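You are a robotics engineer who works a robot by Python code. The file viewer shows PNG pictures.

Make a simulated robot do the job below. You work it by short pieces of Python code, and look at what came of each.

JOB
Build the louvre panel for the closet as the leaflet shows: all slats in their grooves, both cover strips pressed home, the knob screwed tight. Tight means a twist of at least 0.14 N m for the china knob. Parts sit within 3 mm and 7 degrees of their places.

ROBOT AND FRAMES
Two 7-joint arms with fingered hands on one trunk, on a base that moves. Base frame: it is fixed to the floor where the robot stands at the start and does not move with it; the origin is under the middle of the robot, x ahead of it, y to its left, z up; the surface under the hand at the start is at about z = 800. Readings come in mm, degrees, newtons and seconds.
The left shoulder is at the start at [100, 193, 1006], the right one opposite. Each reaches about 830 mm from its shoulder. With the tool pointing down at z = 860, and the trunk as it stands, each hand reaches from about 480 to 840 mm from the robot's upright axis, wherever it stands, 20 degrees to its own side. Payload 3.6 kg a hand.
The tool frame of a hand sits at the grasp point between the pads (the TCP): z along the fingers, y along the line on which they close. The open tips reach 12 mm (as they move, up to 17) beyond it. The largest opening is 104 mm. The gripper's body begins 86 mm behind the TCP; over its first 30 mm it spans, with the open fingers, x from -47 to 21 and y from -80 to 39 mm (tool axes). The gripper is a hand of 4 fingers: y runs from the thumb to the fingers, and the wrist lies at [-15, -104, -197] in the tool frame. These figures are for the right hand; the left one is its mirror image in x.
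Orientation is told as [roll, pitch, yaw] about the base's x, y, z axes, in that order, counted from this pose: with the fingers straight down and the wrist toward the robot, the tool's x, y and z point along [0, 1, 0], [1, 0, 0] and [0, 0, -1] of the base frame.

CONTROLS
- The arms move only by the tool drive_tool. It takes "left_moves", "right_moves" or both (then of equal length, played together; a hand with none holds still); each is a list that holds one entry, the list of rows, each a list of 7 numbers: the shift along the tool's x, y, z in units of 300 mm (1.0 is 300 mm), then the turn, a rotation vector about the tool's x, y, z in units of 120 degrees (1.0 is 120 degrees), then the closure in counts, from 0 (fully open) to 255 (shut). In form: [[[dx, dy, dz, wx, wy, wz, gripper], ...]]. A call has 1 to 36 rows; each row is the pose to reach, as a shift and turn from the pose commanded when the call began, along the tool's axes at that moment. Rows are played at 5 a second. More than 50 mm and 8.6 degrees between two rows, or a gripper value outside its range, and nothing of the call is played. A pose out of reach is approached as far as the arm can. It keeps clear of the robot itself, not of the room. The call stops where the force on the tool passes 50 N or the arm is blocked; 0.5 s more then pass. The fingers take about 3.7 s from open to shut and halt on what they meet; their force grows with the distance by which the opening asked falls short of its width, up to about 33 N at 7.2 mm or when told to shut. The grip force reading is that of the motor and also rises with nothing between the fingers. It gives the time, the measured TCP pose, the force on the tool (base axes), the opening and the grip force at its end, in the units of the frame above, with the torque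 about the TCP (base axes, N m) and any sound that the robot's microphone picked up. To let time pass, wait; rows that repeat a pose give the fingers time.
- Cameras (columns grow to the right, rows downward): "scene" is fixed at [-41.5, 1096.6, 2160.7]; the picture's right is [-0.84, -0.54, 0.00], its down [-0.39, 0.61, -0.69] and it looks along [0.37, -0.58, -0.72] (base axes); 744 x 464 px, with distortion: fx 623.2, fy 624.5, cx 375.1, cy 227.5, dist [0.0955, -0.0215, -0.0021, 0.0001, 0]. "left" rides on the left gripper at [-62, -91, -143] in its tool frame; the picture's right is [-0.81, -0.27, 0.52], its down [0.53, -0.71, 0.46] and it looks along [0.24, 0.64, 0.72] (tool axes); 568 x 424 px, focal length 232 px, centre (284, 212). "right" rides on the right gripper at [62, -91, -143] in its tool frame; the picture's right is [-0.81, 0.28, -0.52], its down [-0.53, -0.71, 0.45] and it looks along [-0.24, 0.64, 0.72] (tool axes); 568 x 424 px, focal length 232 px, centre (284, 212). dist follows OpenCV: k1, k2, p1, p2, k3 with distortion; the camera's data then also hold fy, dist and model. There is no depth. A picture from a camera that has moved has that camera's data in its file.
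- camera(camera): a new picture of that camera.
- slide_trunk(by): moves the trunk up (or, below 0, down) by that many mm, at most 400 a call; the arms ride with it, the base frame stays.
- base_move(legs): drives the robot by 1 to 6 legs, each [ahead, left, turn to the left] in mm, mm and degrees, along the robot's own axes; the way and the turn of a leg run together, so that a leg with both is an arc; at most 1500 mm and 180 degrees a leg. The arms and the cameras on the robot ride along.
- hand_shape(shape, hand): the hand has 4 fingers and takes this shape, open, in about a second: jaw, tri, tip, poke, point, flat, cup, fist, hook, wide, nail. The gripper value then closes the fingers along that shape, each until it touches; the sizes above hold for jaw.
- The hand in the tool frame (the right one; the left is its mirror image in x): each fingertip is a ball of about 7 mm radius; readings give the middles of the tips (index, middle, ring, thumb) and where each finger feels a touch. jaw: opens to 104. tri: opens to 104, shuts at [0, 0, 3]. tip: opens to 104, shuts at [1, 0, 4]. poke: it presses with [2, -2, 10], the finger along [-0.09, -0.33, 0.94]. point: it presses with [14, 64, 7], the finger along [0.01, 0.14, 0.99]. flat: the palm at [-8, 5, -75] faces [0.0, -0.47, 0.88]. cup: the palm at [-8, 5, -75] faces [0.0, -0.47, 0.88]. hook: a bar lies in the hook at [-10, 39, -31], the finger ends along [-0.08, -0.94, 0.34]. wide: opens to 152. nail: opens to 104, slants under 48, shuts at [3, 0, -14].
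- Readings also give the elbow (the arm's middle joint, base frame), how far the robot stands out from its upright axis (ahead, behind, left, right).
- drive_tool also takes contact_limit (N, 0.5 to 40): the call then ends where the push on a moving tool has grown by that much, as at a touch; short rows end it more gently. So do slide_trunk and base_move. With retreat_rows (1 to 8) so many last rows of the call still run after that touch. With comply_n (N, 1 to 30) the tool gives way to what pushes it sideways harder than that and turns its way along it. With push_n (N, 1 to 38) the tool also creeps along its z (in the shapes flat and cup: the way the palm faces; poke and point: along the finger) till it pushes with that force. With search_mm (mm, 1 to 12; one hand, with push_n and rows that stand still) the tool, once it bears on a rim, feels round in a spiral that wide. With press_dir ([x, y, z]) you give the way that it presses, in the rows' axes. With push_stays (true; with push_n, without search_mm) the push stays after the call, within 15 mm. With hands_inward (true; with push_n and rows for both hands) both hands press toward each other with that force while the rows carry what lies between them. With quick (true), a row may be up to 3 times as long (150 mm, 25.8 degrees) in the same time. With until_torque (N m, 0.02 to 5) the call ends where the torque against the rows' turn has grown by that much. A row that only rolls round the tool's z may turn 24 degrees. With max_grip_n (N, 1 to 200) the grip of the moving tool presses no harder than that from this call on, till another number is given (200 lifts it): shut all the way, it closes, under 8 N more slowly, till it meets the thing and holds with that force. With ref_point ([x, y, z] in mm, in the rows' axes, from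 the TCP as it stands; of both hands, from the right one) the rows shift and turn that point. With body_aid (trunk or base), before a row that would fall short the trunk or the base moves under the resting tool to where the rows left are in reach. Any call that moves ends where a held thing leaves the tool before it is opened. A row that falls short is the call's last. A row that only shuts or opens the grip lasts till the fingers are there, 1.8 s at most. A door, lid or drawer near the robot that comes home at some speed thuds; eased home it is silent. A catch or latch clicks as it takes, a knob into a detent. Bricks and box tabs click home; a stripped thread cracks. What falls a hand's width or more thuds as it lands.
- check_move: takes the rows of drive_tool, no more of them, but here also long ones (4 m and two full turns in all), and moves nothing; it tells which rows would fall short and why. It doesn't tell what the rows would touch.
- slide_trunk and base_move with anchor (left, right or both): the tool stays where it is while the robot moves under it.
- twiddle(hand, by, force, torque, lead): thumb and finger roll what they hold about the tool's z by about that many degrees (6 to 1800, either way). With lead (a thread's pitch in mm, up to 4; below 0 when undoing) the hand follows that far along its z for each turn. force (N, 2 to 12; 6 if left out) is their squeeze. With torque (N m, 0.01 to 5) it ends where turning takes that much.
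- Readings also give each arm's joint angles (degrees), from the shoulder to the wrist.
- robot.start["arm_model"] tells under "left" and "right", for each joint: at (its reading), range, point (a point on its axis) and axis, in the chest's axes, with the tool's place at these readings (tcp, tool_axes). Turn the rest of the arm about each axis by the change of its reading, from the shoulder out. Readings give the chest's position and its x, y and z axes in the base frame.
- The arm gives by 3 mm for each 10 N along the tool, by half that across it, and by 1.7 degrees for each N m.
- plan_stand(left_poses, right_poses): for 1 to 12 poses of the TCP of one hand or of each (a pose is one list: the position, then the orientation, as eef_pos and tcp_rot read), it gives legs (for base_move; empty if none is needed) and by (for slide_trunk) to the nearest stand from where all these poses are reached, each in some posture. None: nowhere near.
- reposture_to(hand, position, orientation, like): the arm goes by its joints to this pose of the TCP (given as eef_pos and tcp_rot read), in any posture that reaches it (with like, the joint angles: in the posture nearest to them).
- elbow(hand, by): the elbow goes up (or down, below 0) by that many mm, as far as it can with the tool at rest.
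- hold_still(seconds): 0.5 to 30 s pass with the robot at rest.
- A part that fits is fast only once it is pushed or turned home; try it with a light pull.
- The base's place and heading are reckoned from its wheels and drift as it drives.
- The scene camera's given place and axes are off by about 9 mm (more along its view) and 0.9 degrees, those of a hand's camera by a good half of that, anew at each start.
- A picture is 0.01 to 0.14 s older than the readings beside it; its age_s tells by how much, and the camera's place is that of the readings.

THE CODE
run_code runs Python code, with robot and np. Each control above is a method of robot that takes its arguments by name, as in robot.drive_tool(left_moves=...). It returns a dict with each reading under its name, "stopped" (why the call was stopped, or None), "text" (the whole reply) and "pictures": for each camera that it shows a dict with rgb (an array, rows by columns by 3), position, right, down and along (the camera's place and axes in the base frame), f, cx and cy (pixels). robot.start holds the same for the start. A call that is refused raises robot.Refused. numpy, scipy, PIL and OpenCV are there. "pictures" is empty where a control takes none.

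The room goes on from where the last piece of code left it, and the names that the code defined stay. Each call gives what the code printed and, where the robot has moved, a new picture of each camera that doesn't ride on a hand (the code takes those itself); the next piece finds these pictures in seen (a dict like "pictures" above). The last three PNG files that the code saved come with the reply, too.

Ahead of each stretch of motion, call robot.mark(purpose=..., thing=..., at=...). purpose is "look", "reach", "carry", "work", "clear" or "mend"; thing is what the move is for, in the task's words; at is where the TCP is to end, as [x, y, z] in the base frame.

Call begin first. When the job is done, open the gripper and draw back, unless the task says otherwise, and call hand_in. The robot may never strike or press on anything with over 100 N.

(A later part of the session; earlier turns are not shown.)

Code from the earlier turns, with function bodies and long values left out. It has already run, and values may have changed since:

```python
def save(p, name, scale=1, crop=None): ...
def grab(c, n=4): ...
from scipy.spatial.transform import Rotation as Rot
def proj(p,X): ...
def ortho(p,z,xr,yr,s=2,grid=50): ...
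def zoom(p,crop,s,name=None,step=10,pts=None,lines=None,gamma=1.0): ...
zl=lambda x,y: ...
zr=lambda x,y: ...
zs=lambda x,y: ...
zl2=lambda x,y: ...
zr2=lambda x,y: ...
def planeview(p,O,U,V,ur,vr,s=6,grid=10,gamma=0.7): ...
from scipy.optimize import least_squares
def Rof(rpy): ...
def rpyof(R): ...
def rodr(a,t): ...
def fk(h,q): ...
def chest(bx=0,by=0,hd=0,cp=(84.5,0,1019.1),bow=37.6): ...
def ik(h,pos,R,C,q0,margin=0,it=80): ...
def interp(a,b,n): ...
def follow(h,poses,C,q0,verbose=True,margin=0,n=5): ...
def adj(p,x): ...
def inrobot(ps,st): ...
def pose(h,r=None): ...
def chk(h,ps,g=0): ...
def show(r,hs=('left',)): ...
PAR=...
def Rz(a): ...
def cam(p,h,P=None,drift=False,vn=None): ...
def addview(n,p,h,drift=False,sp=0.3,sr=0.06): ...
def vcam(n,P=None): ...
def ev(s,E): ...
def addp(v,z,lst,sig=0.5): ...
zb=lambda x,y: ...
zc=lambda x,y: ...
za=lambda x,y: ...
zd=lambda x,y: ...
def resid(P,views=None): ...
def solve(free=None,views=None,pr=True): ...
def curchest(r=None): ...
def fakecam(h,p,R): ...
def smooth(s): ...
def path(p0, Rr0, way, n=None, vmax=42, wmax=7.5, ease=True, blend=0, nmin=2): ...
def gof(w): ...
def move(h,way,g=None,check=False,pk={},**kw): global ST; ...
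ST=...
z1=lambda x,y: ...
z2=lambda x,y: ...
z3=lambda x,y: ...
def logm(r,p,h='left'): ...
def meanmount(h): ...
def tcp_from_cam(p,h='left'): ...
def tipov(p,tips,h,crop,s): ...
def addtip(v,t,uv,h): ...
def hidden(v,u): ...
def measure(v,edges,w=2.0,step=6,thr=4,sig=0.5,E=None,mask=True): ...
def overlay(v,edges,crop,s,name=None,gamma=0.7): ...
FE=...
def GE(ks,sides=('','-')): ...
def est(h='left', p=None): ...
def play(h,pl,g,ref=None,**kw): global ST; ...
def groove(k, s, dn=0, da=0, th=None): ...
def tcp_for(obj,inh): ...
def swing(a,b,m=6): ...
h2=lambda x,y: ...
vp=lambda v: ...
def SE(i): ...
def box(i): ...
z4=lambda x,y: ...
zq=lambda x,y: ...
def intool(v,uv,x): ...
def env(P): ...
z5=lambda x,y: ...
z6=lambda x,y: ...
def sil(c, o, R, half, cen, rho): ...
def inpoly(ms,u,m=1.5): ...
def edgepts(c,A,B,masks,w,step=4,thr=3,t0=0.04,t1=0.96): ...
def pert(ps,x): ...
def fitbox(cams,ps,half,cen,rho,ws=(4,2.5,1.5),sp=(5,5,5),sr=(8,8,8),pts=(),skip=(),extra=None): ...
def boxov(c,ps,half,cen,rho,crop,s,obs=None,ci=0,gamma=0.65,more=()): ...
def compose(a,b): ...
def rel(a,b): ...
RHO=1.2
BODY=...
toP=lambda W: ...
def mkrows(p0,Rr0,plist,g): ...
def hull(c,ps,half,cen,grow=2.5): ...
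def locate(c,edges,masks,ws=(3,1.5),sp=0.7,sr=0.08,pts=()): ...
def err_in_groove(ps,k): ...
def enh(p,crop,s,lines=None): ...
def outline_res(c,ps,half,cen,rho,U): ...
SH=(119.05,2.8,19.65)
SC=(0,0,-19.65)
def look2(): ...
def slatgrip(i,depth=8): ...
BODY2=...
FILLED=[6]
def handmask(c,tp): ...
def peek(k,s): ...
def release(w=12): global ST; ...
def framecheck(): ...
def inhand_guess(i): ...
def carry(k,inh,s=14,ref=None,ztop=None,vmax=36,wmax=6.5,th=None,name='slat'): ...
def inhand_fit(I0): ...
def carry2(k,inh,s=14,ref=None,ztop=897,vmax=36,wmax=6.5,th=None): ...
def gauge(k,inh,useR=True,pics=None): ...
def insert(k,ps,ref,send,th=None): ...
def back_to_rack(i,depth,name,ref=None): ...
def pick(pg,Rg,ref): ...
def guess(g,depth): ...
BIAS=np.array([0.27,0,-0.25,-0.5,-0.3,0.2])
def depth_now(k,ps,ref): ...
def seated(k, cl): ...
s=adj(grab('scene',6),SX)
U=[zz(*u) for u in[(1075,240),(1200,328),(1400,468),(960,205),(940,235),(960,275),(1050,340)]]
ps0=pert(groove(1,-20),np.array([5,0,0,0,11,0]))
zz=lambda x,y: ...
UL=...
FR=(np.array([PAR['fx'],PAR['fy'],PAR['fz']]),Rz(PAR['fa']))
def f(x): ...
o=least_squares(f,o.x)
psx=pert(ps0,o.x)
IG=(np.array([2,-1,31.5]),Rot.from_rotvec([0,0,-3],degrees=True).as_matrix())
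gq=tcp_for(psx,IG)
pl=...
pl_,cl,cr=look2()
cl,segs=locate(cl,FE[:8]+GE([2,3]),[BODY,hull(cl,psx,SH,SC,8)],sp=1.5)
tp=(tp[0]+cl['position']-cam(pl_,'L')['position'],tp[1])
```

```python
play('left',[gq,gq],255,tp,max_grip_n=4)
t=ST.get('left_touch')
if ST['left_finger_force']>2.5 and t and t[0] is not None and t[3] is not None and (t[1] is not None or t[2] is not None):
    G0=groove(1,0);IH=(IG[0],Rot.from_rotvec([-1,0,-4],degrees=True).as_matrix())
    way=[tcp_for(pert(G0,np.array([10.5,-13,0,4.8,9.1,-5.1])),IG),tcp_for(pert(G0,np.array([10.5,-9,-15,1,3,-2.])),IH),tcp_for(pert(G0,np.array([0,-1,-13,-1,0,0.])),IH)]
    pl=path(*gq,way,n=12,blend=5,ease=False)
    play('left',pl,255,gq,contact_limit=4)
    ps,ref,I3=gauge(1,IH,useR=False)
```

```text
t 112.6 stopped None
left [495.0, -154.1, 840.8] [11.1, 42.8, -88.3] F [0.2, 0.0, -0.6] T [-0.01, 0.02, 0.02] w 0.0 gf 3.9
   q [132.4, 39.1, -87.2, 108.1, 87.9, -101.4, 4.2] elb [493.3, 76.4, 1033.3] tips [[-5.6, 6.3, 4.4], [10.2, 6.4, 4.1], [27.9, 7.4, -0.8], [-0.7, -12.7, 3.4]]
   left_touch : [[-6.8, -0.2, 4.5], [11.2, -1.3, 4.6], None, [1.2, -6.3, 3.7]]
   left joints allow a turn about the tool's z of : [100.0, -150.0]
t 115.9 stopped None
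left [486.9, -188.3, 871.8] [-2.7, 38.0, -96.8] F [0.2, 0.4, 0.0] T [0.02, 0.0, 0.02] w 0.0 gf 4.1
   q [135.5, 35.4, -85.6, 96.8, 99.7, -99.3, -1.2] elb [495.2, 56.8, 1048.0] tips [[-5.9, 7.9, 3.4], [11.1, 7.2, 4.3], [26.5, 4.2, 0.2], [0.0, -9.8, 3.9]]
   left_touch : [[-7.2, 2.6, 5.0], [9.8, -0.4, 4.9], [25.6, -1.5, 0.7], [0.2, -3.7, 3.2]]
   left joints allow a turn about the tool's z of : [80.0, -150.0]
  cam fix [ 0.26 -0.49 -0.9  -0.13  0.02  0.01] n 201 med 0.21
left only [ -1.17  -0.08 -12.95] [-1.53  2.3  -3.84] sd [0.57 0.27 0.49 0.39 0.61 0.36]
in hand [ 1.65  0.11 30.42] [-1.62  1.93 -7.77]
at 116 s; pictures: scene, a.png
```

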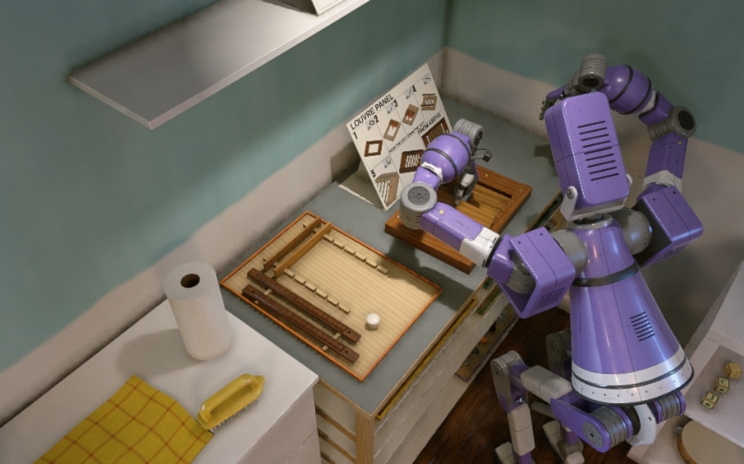

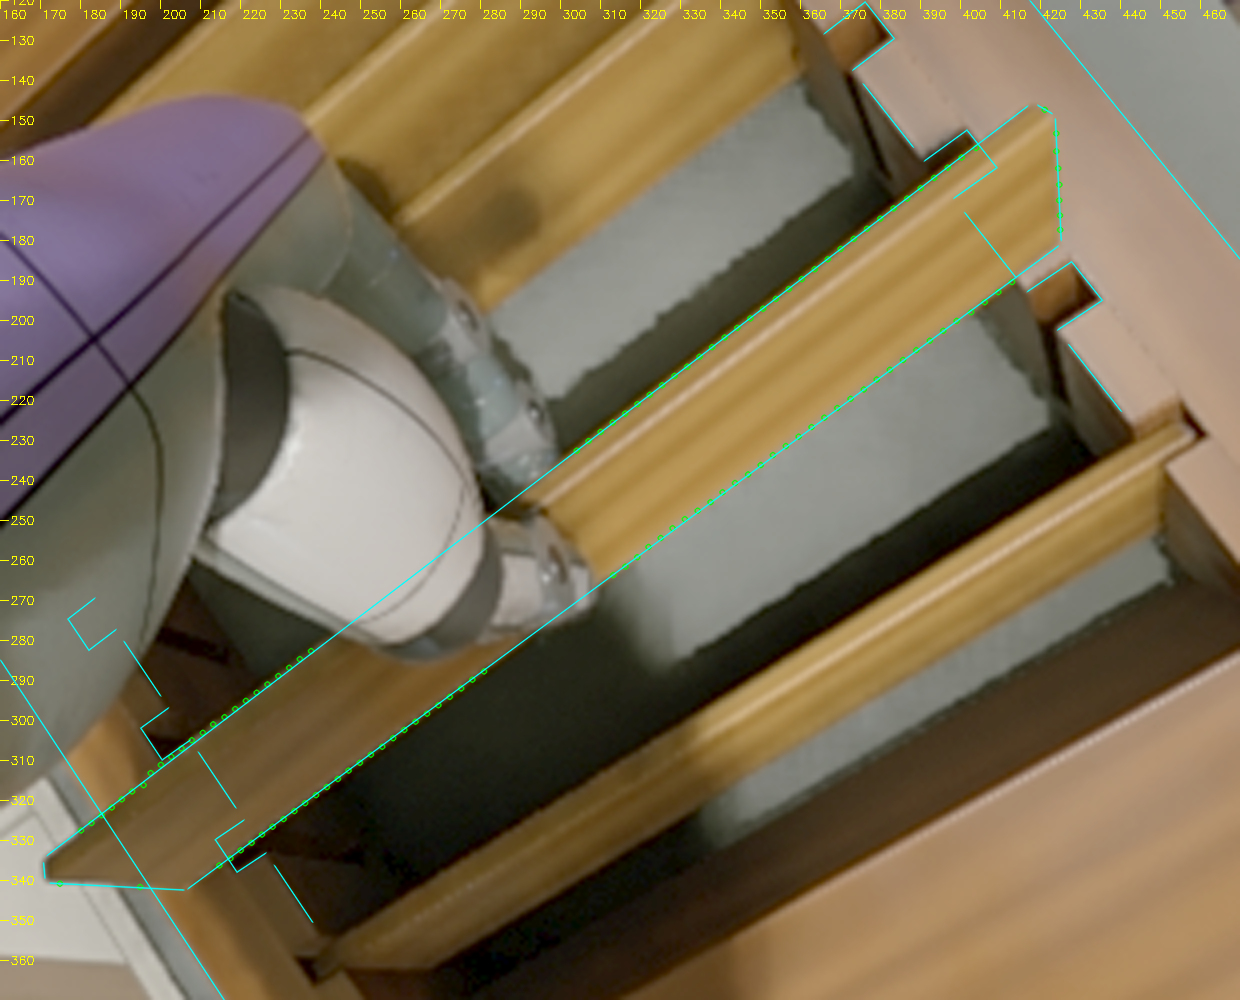

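```python
def square(k,ps,ref,s=6,th=37,da=-0.3):
    inh=rel(ref,ps);end=tcp_for(groove(k,s,th=th,da=da),inh)
    play('left',path(*ref,[end],n=3,ease=False),255,ref)
square(1,pert(ps,BIAS),ref)
ps,ref,I3=gauge(1,I3,useR=False)
```

```text
t 116.8 stopped None
left [490.2, -184.7, 866.2] [-7.5, 38.1, -101.5] F [0.7, 0.0, -0.6] T [0.0, 0.01, 0.0] w 0.0 gf 3.9
   q [133.9, 35.4, -85.3, 94.2, 101.7, -99.9, -5.1] elb [497.8, 56.6, 1041.3] tips [[-5.9, 7.9, 3.4], [11.1, 7.2, 4.3], [26.5, 4.2, 0.2], [0.0, -9.8, 3.9]]
   left_touch : [[-7.1, 3.0, 5.3], [9.5, -0.2, 4.5], [26.5, -1.7, 1.2], [0.2, -4.0, 3.6]]
   left joints allow a turn about the tool's z of : [70.0, -150.0]
  cam fix [ 0.58  0.04 -0.81 -0.05  0.    0.  ] n 176 med 0.18
left only [-0.39  1.32 -5.64] [-0.55  0.97 -0.39] sd [0.62 0.22 0.43 0.33 0.54 0.34]
in hand [ 1.48 -0.19 30.46] [-1.11  2.52 -8.01]
at 117 s; pictures: scene, a.png
```

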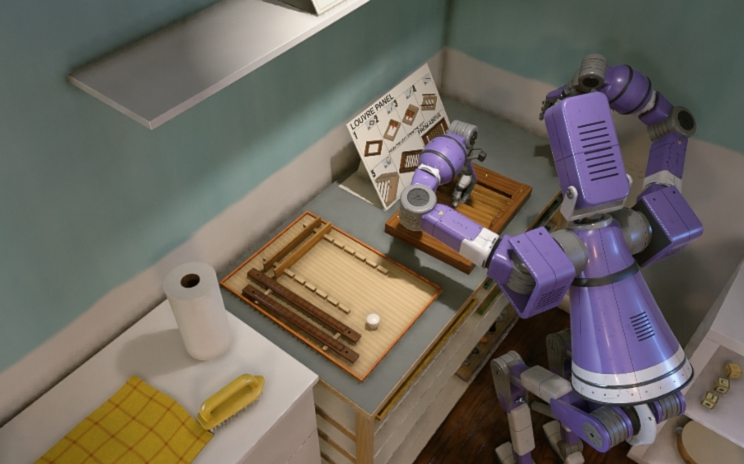

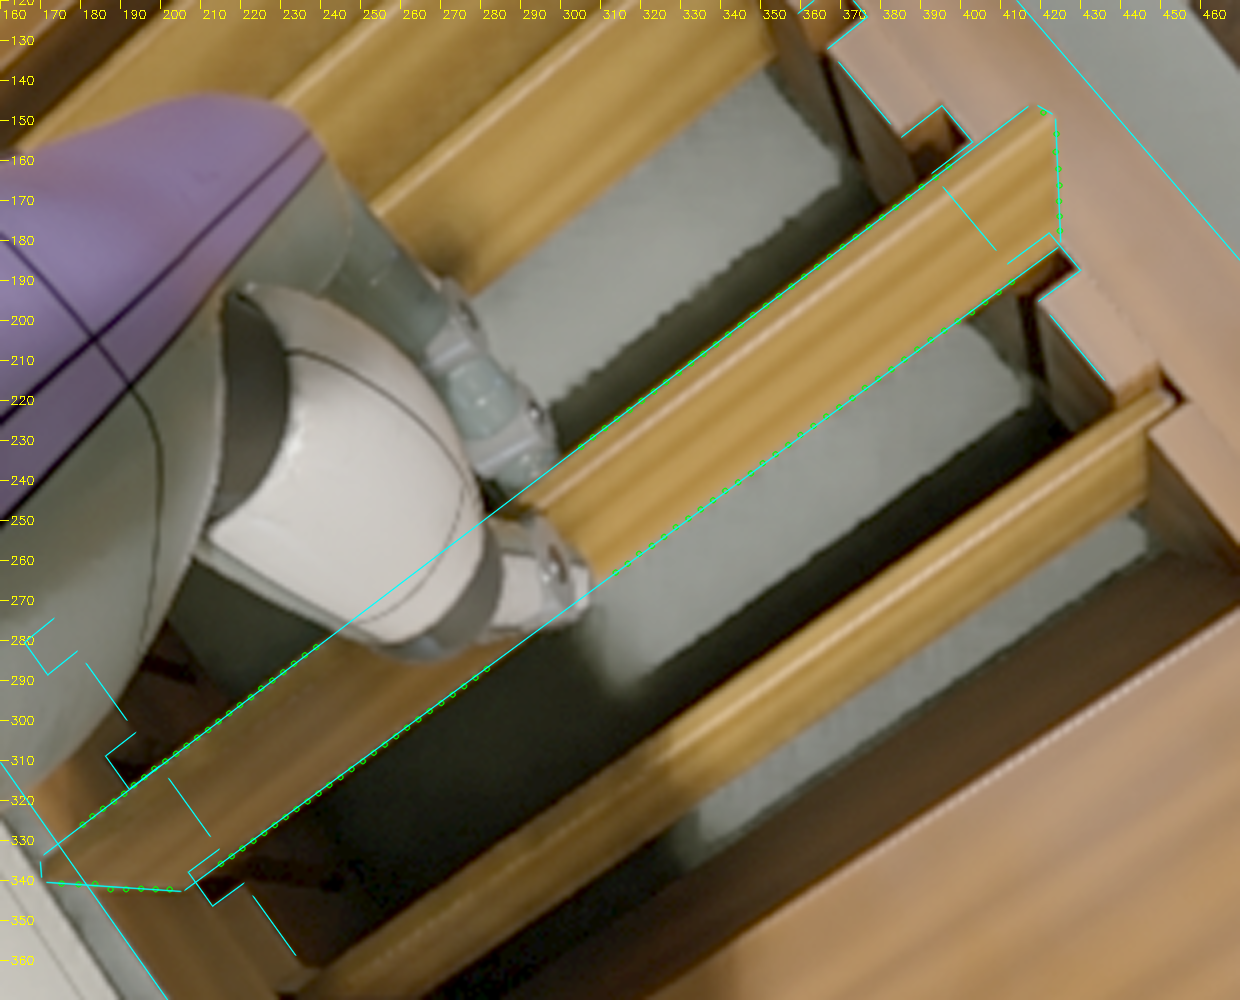

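```python
def ends(k,ps,I):
    pl_,cl,cr=look2();cl,segs=locate(cl,FE[:8]+GE([i for i in range(7) if i not in FILLED]),[BODY2,hull(cl,ps,SH,SC)])
    rows=[]
    for sx in(-1,1):
        u=proj(cl,ps[0]+ps[1]@np.array([sx*119,0,-14]));crop=(int(u[0])-27,int(u[1])-27,int(u[0])+27,int(u[1])+27)
        ln=[(proj(cl,A),proj(cl,B)) for kk,A,B in sil(cl,*ps,SH,np.array(SC),RHO)]+[(proj(cl,A),proj(cl,B)) for A,B in segs]
        rows.append(np.hstack([enh(cl,crop,13),enh(cl,crop,13,ln)]))
    save(np.vstack(rows),'c.png');return cl
cl=ends(1,ps,I3)
```

```text
cam fix [ 0.6   0.2  -0.78 -0.06  0.    0.02] n 176 med 0.19
at 117 s; pictures: c.png
```

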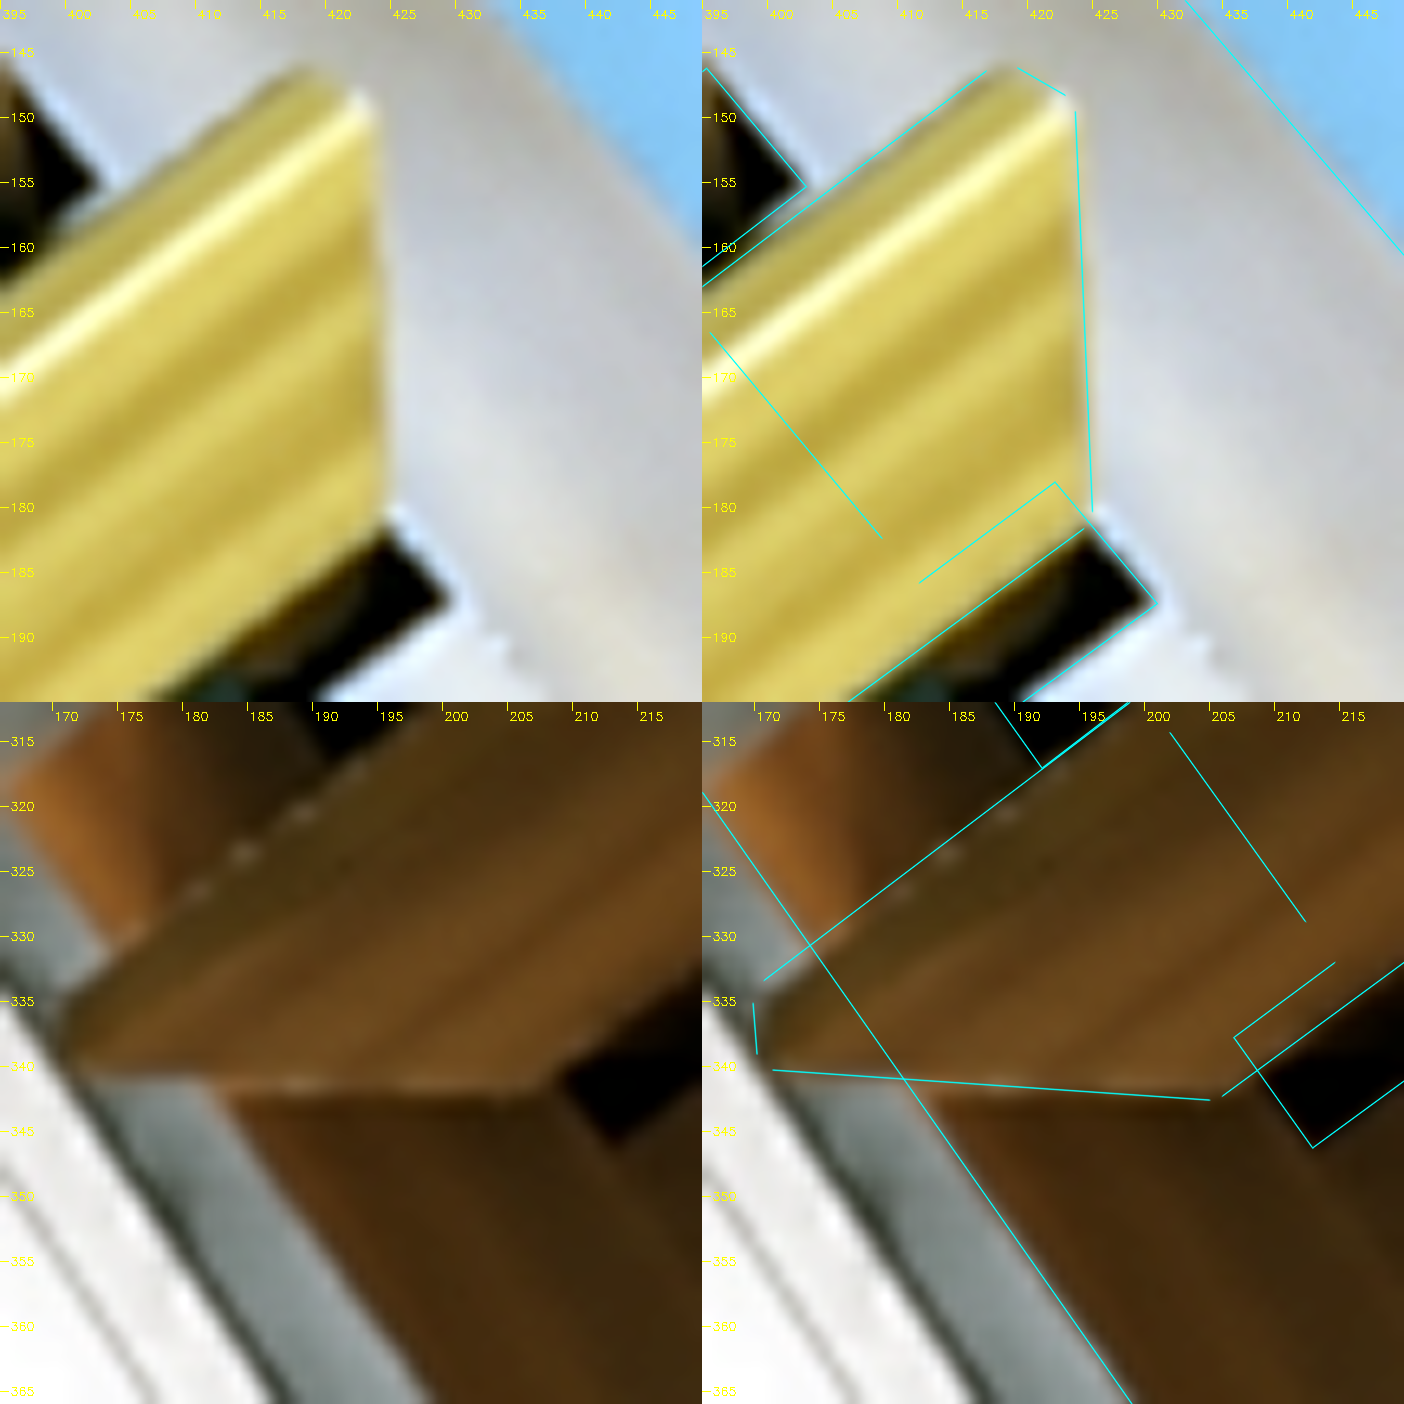

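```python
def slide(k,ps,ref,send,da=-0.3,dn=0.2):
    e=err_in_groove(ps,k);s0=-e[0][2];G=groove(k,0)[1];sl=-np.sin(np.radians(e[1][0]))/2
    ss=[s0-1.5]+list(np.linspace(s0-4.5,send,int(np.ceil((s0-4.5-send)/4.8))+1))
    play('left',[(ref[0]+G@np.array([da-e[0][0],dn+max(0,-s)*sl-e[0][1],s0-s]),ref[1]) for s in ss],255,ref,contact_limit=3)
    d=depth_now(k,ps,ref);print('s',d);return d
d=slide(1,pert(ps,np.array([0,0,0,-0.5,0,0])),ref,-26)
pl_,cl,cr=peek(1,d)
```

```text
t 118.8 stopped None
left [490.7, -163.6, 841.1] [-7.5, 38.2, -101.5] F [-0.1, -1.9, -0.6] T [-0.03, 0.02, -0.03] w 0.0 gf 4.0
   q [131.3, 39.6, -85.9, 98.8, 99.6, -98.0, -5.3] elb [494.6, 77.2, 1030.4] tips [[-5.9, 7.9, 3.4], [11.1, 7.2, 4.3], [27.6, 4.1, 0.7], [0.0, -9.8, 3.9]]
   left_touch : [[-7.3, 2.7, 4.4], [10.5, 1.4, 4.0], [26.4, -1.2, 1.5], [1.4, -4.2, 4.3]]
   left joints allow a turn about the tool's z of : [80.0, -160.0]
s -27.207292774963694
  cam fix [ 0.96 -0.77 -0.86  0.07 -0.02  0.05] n 124 med 0.19
at 119 s; pictures: scene, a.png
```

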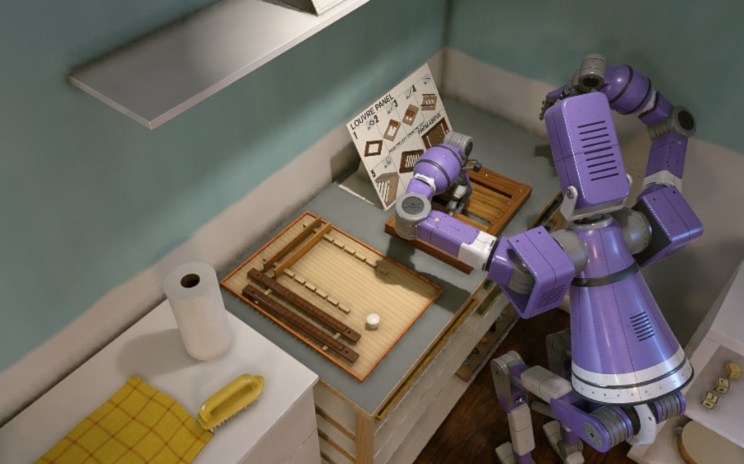

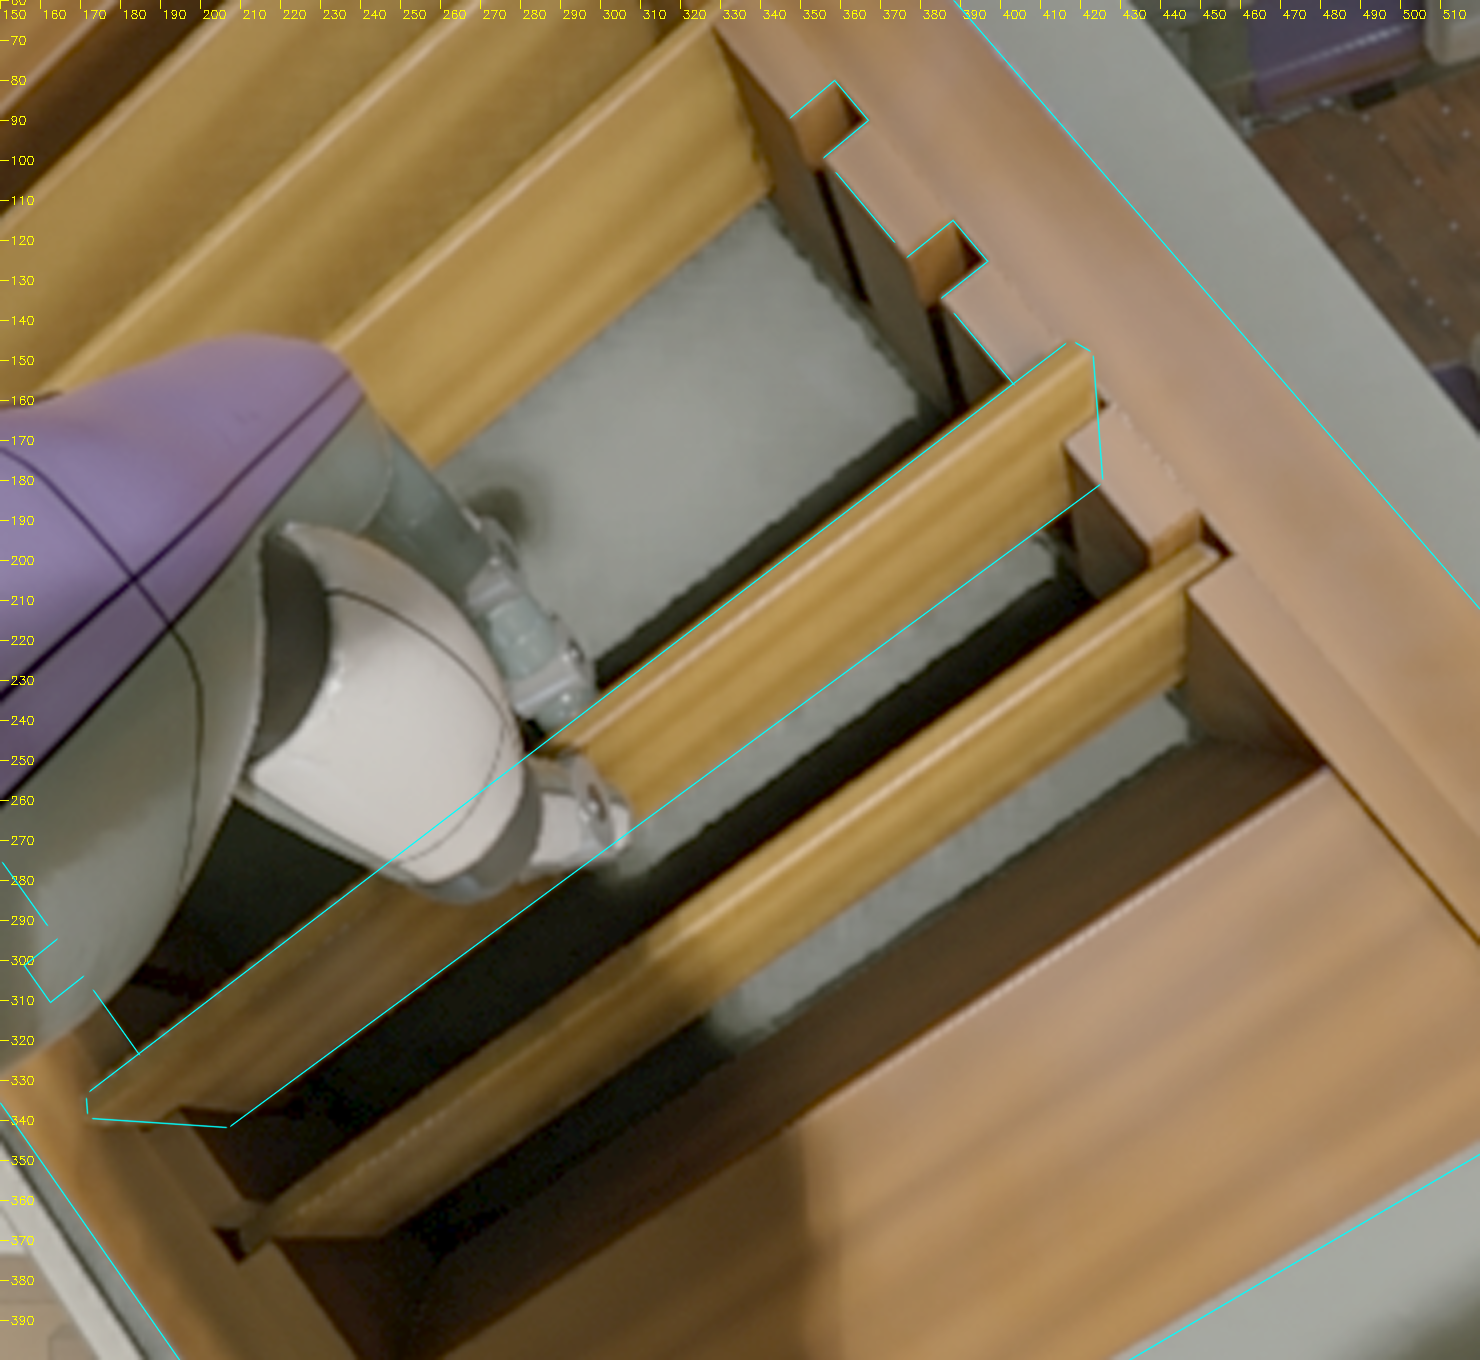

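```python
release(10);pl_,cl,cr=peek(1,-44);seated(1,cl)
```

```text
t 120.3 stopped None
left [490.6, -163.3, 841.5] [-7.5, 38.2, -101.5] F [0.2, -0.2, -0.6] T [-0.01, 0.01, 0.01] w 11.9 gf 0.0
   q [131.3, 39.6, -85.9, 98.8, 99.6, -98.0, -5.3] elb [494.6, 77.2, 1030.4] tips [[-5.3, 11.9, 3.9], [11.4, 13.7, 4.1], [27.1, 12.2, 0.0], [0.4, -12.9, 2.4]]
   left_mean force : [-0.01, -0.75, -0.26]
   right_mean force : [-0.11, -0.26, 0.08]
   left joints allow a turn about the tool's z of : [80.0, -160.0]
  cam fix [ 1.01 -0.68 -0.94  0.07 -0.03  0.05] n 125 med 0.2
top edge off (px) [0.7, 0.6]
at 120 s; pictures: scene, a.png
```

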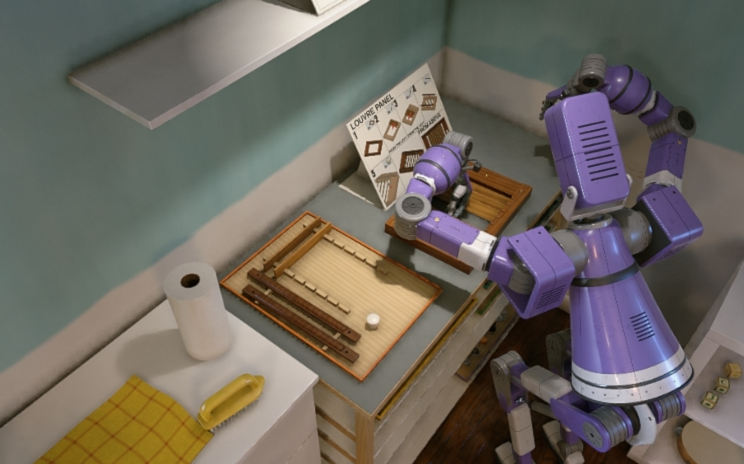

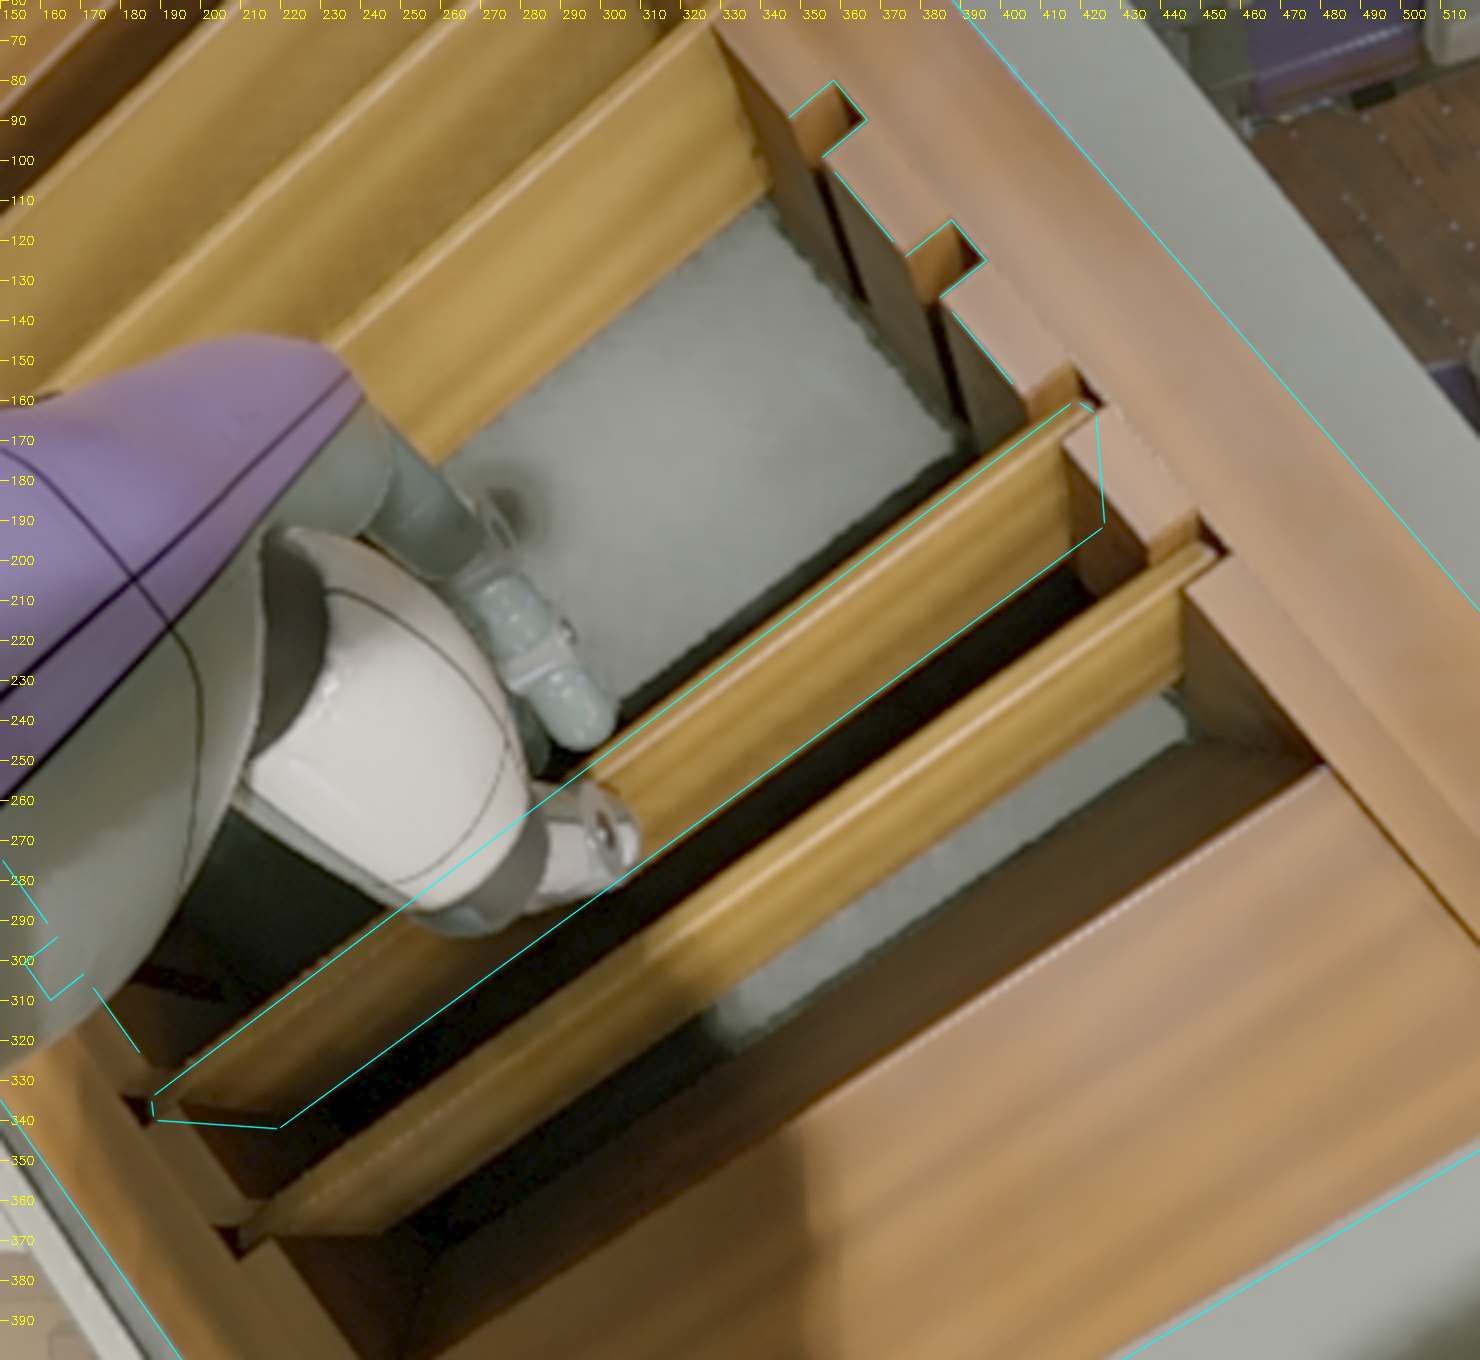

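```python
FILLED.append(1)
def guess(g,depth):
    p=grab('left',3);tp=tcp_from_cam(p);c=cam(p,'L');tips=np.array(ST['left_fingertips'])
    I0=(np.array([2.5,(tips[0,1]+tips[3,1])/2,39.3-depth]),np.eye(3))
    ps,x,sd,obs=fitbox([(c,[BODY2])],compose(tp,I0),SH,SC,RHO,ws=(3,2,1.2),sr=(3,0.3,0.7));I=rel(tp,ps)
    full=ST['left_touch'][1] is not None
    R=Rot.from_rotvec([-1.5,0.5,-5.8] if full else [-0.8,-0.5,-2.5],degrees=True).as_matrix()
    return (np.array([I[0][0],I[0][1]+(0.8 if full else 0.5),I[0][2]]),R),est('left',p)
g,Rg,tp=back_to_rack(5,6,'sixth slat')
P15=grab('left',6)
ok=pick(g+[-0.3,0,0],Rg,tp);print(ok)
if ok:
    INH,tp=guess(g,6);print(INH[0]);carry(2,INH,ref=tp,th=35,name='sixth slat')
    ps,ref,I3=gauge(2,INH,useR=False)
```

```text
t 124.3 stopped None
left [782.5, 187.1, 863.8] [0.2, 0.3, -4.0] F [0.9, 0.0, 0.7] T [0.01, 0.02, -0.01] w 14.8 gf 0.1
   q [122.9, 81.8, -74.8, 72.3, 74.5, -65.1, 19.0] elb [405.3, 284.6, 1013.7] tips [[-5.7, 13.8, 4.0], [10.8, 14.1, 3.6], [26.6, 15.0, -0.3], [0.5, -15.4, 3.2]]
   left joints allow a turn about the tool's z of : [50.0, -100.0]
slat seen [-1.38  2.21 -0.18] tool [-1.62  1.11  0.27] vs reading [-0.56 -0.27  0.47]
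t 125.8 stopped None
left [782.0, 186.3, 839.5] [-0.2, -0.1, -4.1] F [1.8, 0.4, 1.2] T [0.02, 0.03, -0.04] w 2.9 gf 4.1
   q [119.3, 82.8, -75.9, 73.3, 75.3, -60.3, 20.3] elb [401.3, 291.3, 1008.4] tips [[-5.9, 7.7, 5.5], [11.5, 9.0, 3.6], [27.8, 6.5, 1.0], [0.7, -12.2, 3.4]]
   left_touch : [[-6.3, 0.6, 4.5], None, [28.6, 1.1, 1.0], [-0.3, -4.9, 3.6]]
   left joints allow a turn about the tool's z of : [50.0, -100.0]
True
[ 2.79  1.88 33.22]
t 130.7 stopped None
left [484.9, -221.6, 876.5] [-1.2, 35.8, -94.9] F [0.8, 0.5, -0.6] T [0.0, -0.03, 0.02] w 1.2 gf 3.3
   q [129.6, 30.1, -77.8, 92.8, 93.7, -102.0, 0.6] elb [494.8, 27.4, 1030.3] tips [[-6.1, 7.8, 3.8], [10.3, 7.2, 3.9], [27.2, 6.1, 0.0], [0.0, -10.3, 2.6]]
   left_touch : [[-5.9, 3.1, 4.3], [11.0, 2.3, 3.8], None, [0.8, -4.1, 2.8]]
   left joints allow a turn about the tool's z of : [70.0, -150.0]
22 goal [ 485.71 -222.55  879.39] [ -1.28  35.77 -94.89]
  cam fix [ 1.3  -0.48  1.03  0.08 -0.01 -0.02] n 172 med 0.22
left only [ -0.4   -0.89 -13.27] [-4.1   1.23 -2.34] sd [0.43 0.25 0.46 0.35 0.5  0.29]
in hand [ 3.3   0.34 33.56] [-1.85  0.65 -4.95]
at 131 s; pictures: scene, c.png, a.png
```

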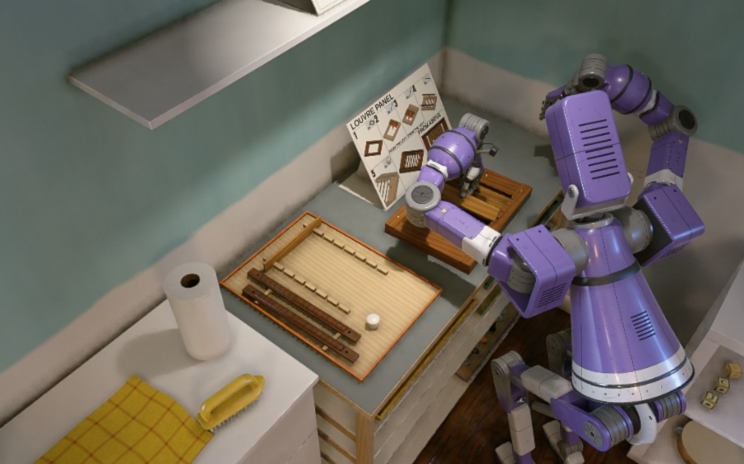

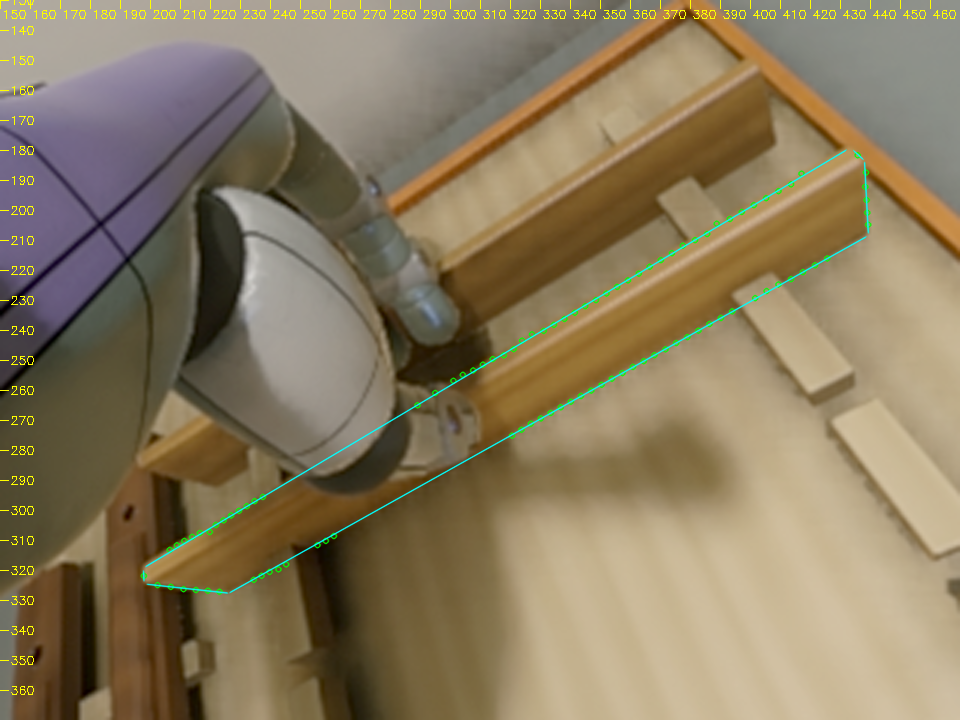

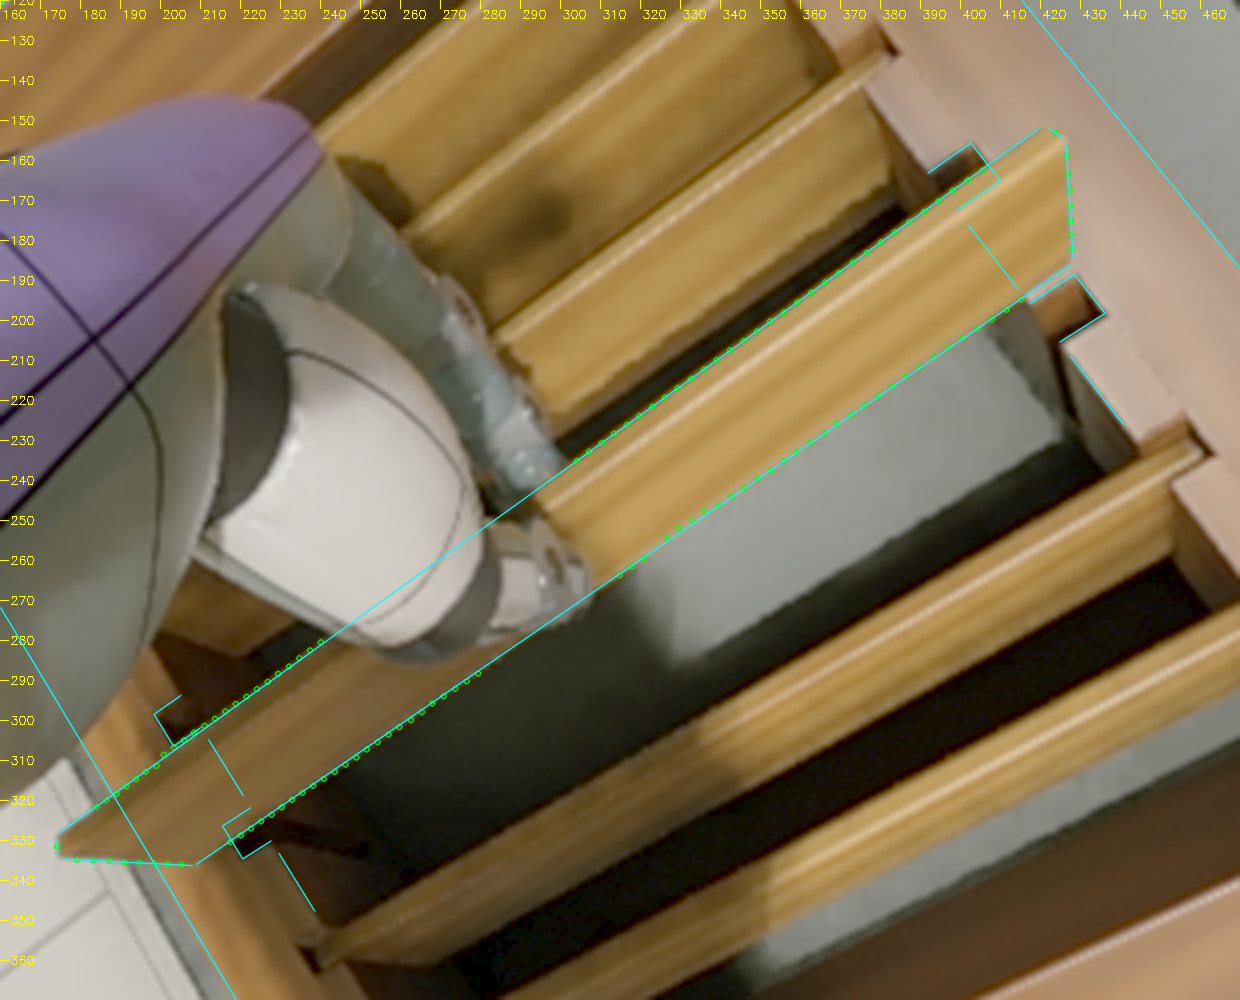

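```python
square(2,pert(ps,BIAS),ref,s=6.5,th=34.5)
ps,ref,I3=gauge(2,I3,useR=False);import shutil;shutil.copy('a.png','b.png')
e=err_in_groove(pert(ps,BIAS),2)
if abs(e[0][0])<2 and abs(e[0][1])<2 and abs(e[1][1])<1.2 and abs(e[1][2])<0.5:
    d=slide(2,pert(ps,BIAS),ref,-21);pl_,cl,cr=peek(2,d)
```

```text
t 131.5 stopped None
left [486.0, -219.2, 870.5] [-3.9, 36.7, -97.6] F [0.1, 0.0, -0.8] T [0.0, 0.02, -0.01] w 1.2 gf 3.9
   q [128.7, 29.9, -77.9, 91.1, 94.7, -102.6, -1.6] elb [495.8, 26.9, 1026.5] tips [[-6.1, 7.8, 3.8], [10.3, 7.2, 3.9], [27.2, 6.1, 0.0], [0.0, -10.3, 2.6]]
   left_touch : [[-5.7, 2.4, 3.9], [11.1, 2.4, 4.6], None, [1.2, -3.6, 3.5]]
   left joints allow a turn about the tool's z of : [70.0, -150.0]
  cam fix [ 0.21 -0.49  0.18  0.02  0.08 -0.05] n 174 med 0.29
left only [-0.55  0.17 -5.86] [-2.63  0.54 -0.51] sd [0.48 0.23 0.46 0.37 0.55 0.3 ]
in hand [ 2.74  0.77 33.89] [-1.53  1.   -5.09]
t 133.3 stopped None
left [486.5, -202.6, 849.9] [-3.7, 36.7, -97.4] F [-0.1, 0.8, 0.6] T [0.01, 0.05, 0.02] w 1.3 gf 4.1
   q [127.2, 33.5, -79.6, 95.4, 94.0, -100.1, -1.3] elb [498.0, 46.2, 1018.8] tips [[-5.6, 7.7, 4.8], [10.3, 7.2, 3.9], [27.5, 6.7, -0.4], [0.9, -10.2, 2.7]]
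   left_touch : [[-5.4, 2.1, 4.0], [10.7, 1.0, 3.4], [26.9, -0.8, 0.0], [0.9, -3.7, 4.3]]
   left joints allow a turn about the tool's z of : [80.0, -150.0]
s -19.70282610140878
  cam fix [ 1.36 -0.18 -1.81 -0.02  0.06  0.03] n 145 med 0.73
at 133 s; pictures: scene, b.png, a.png
```

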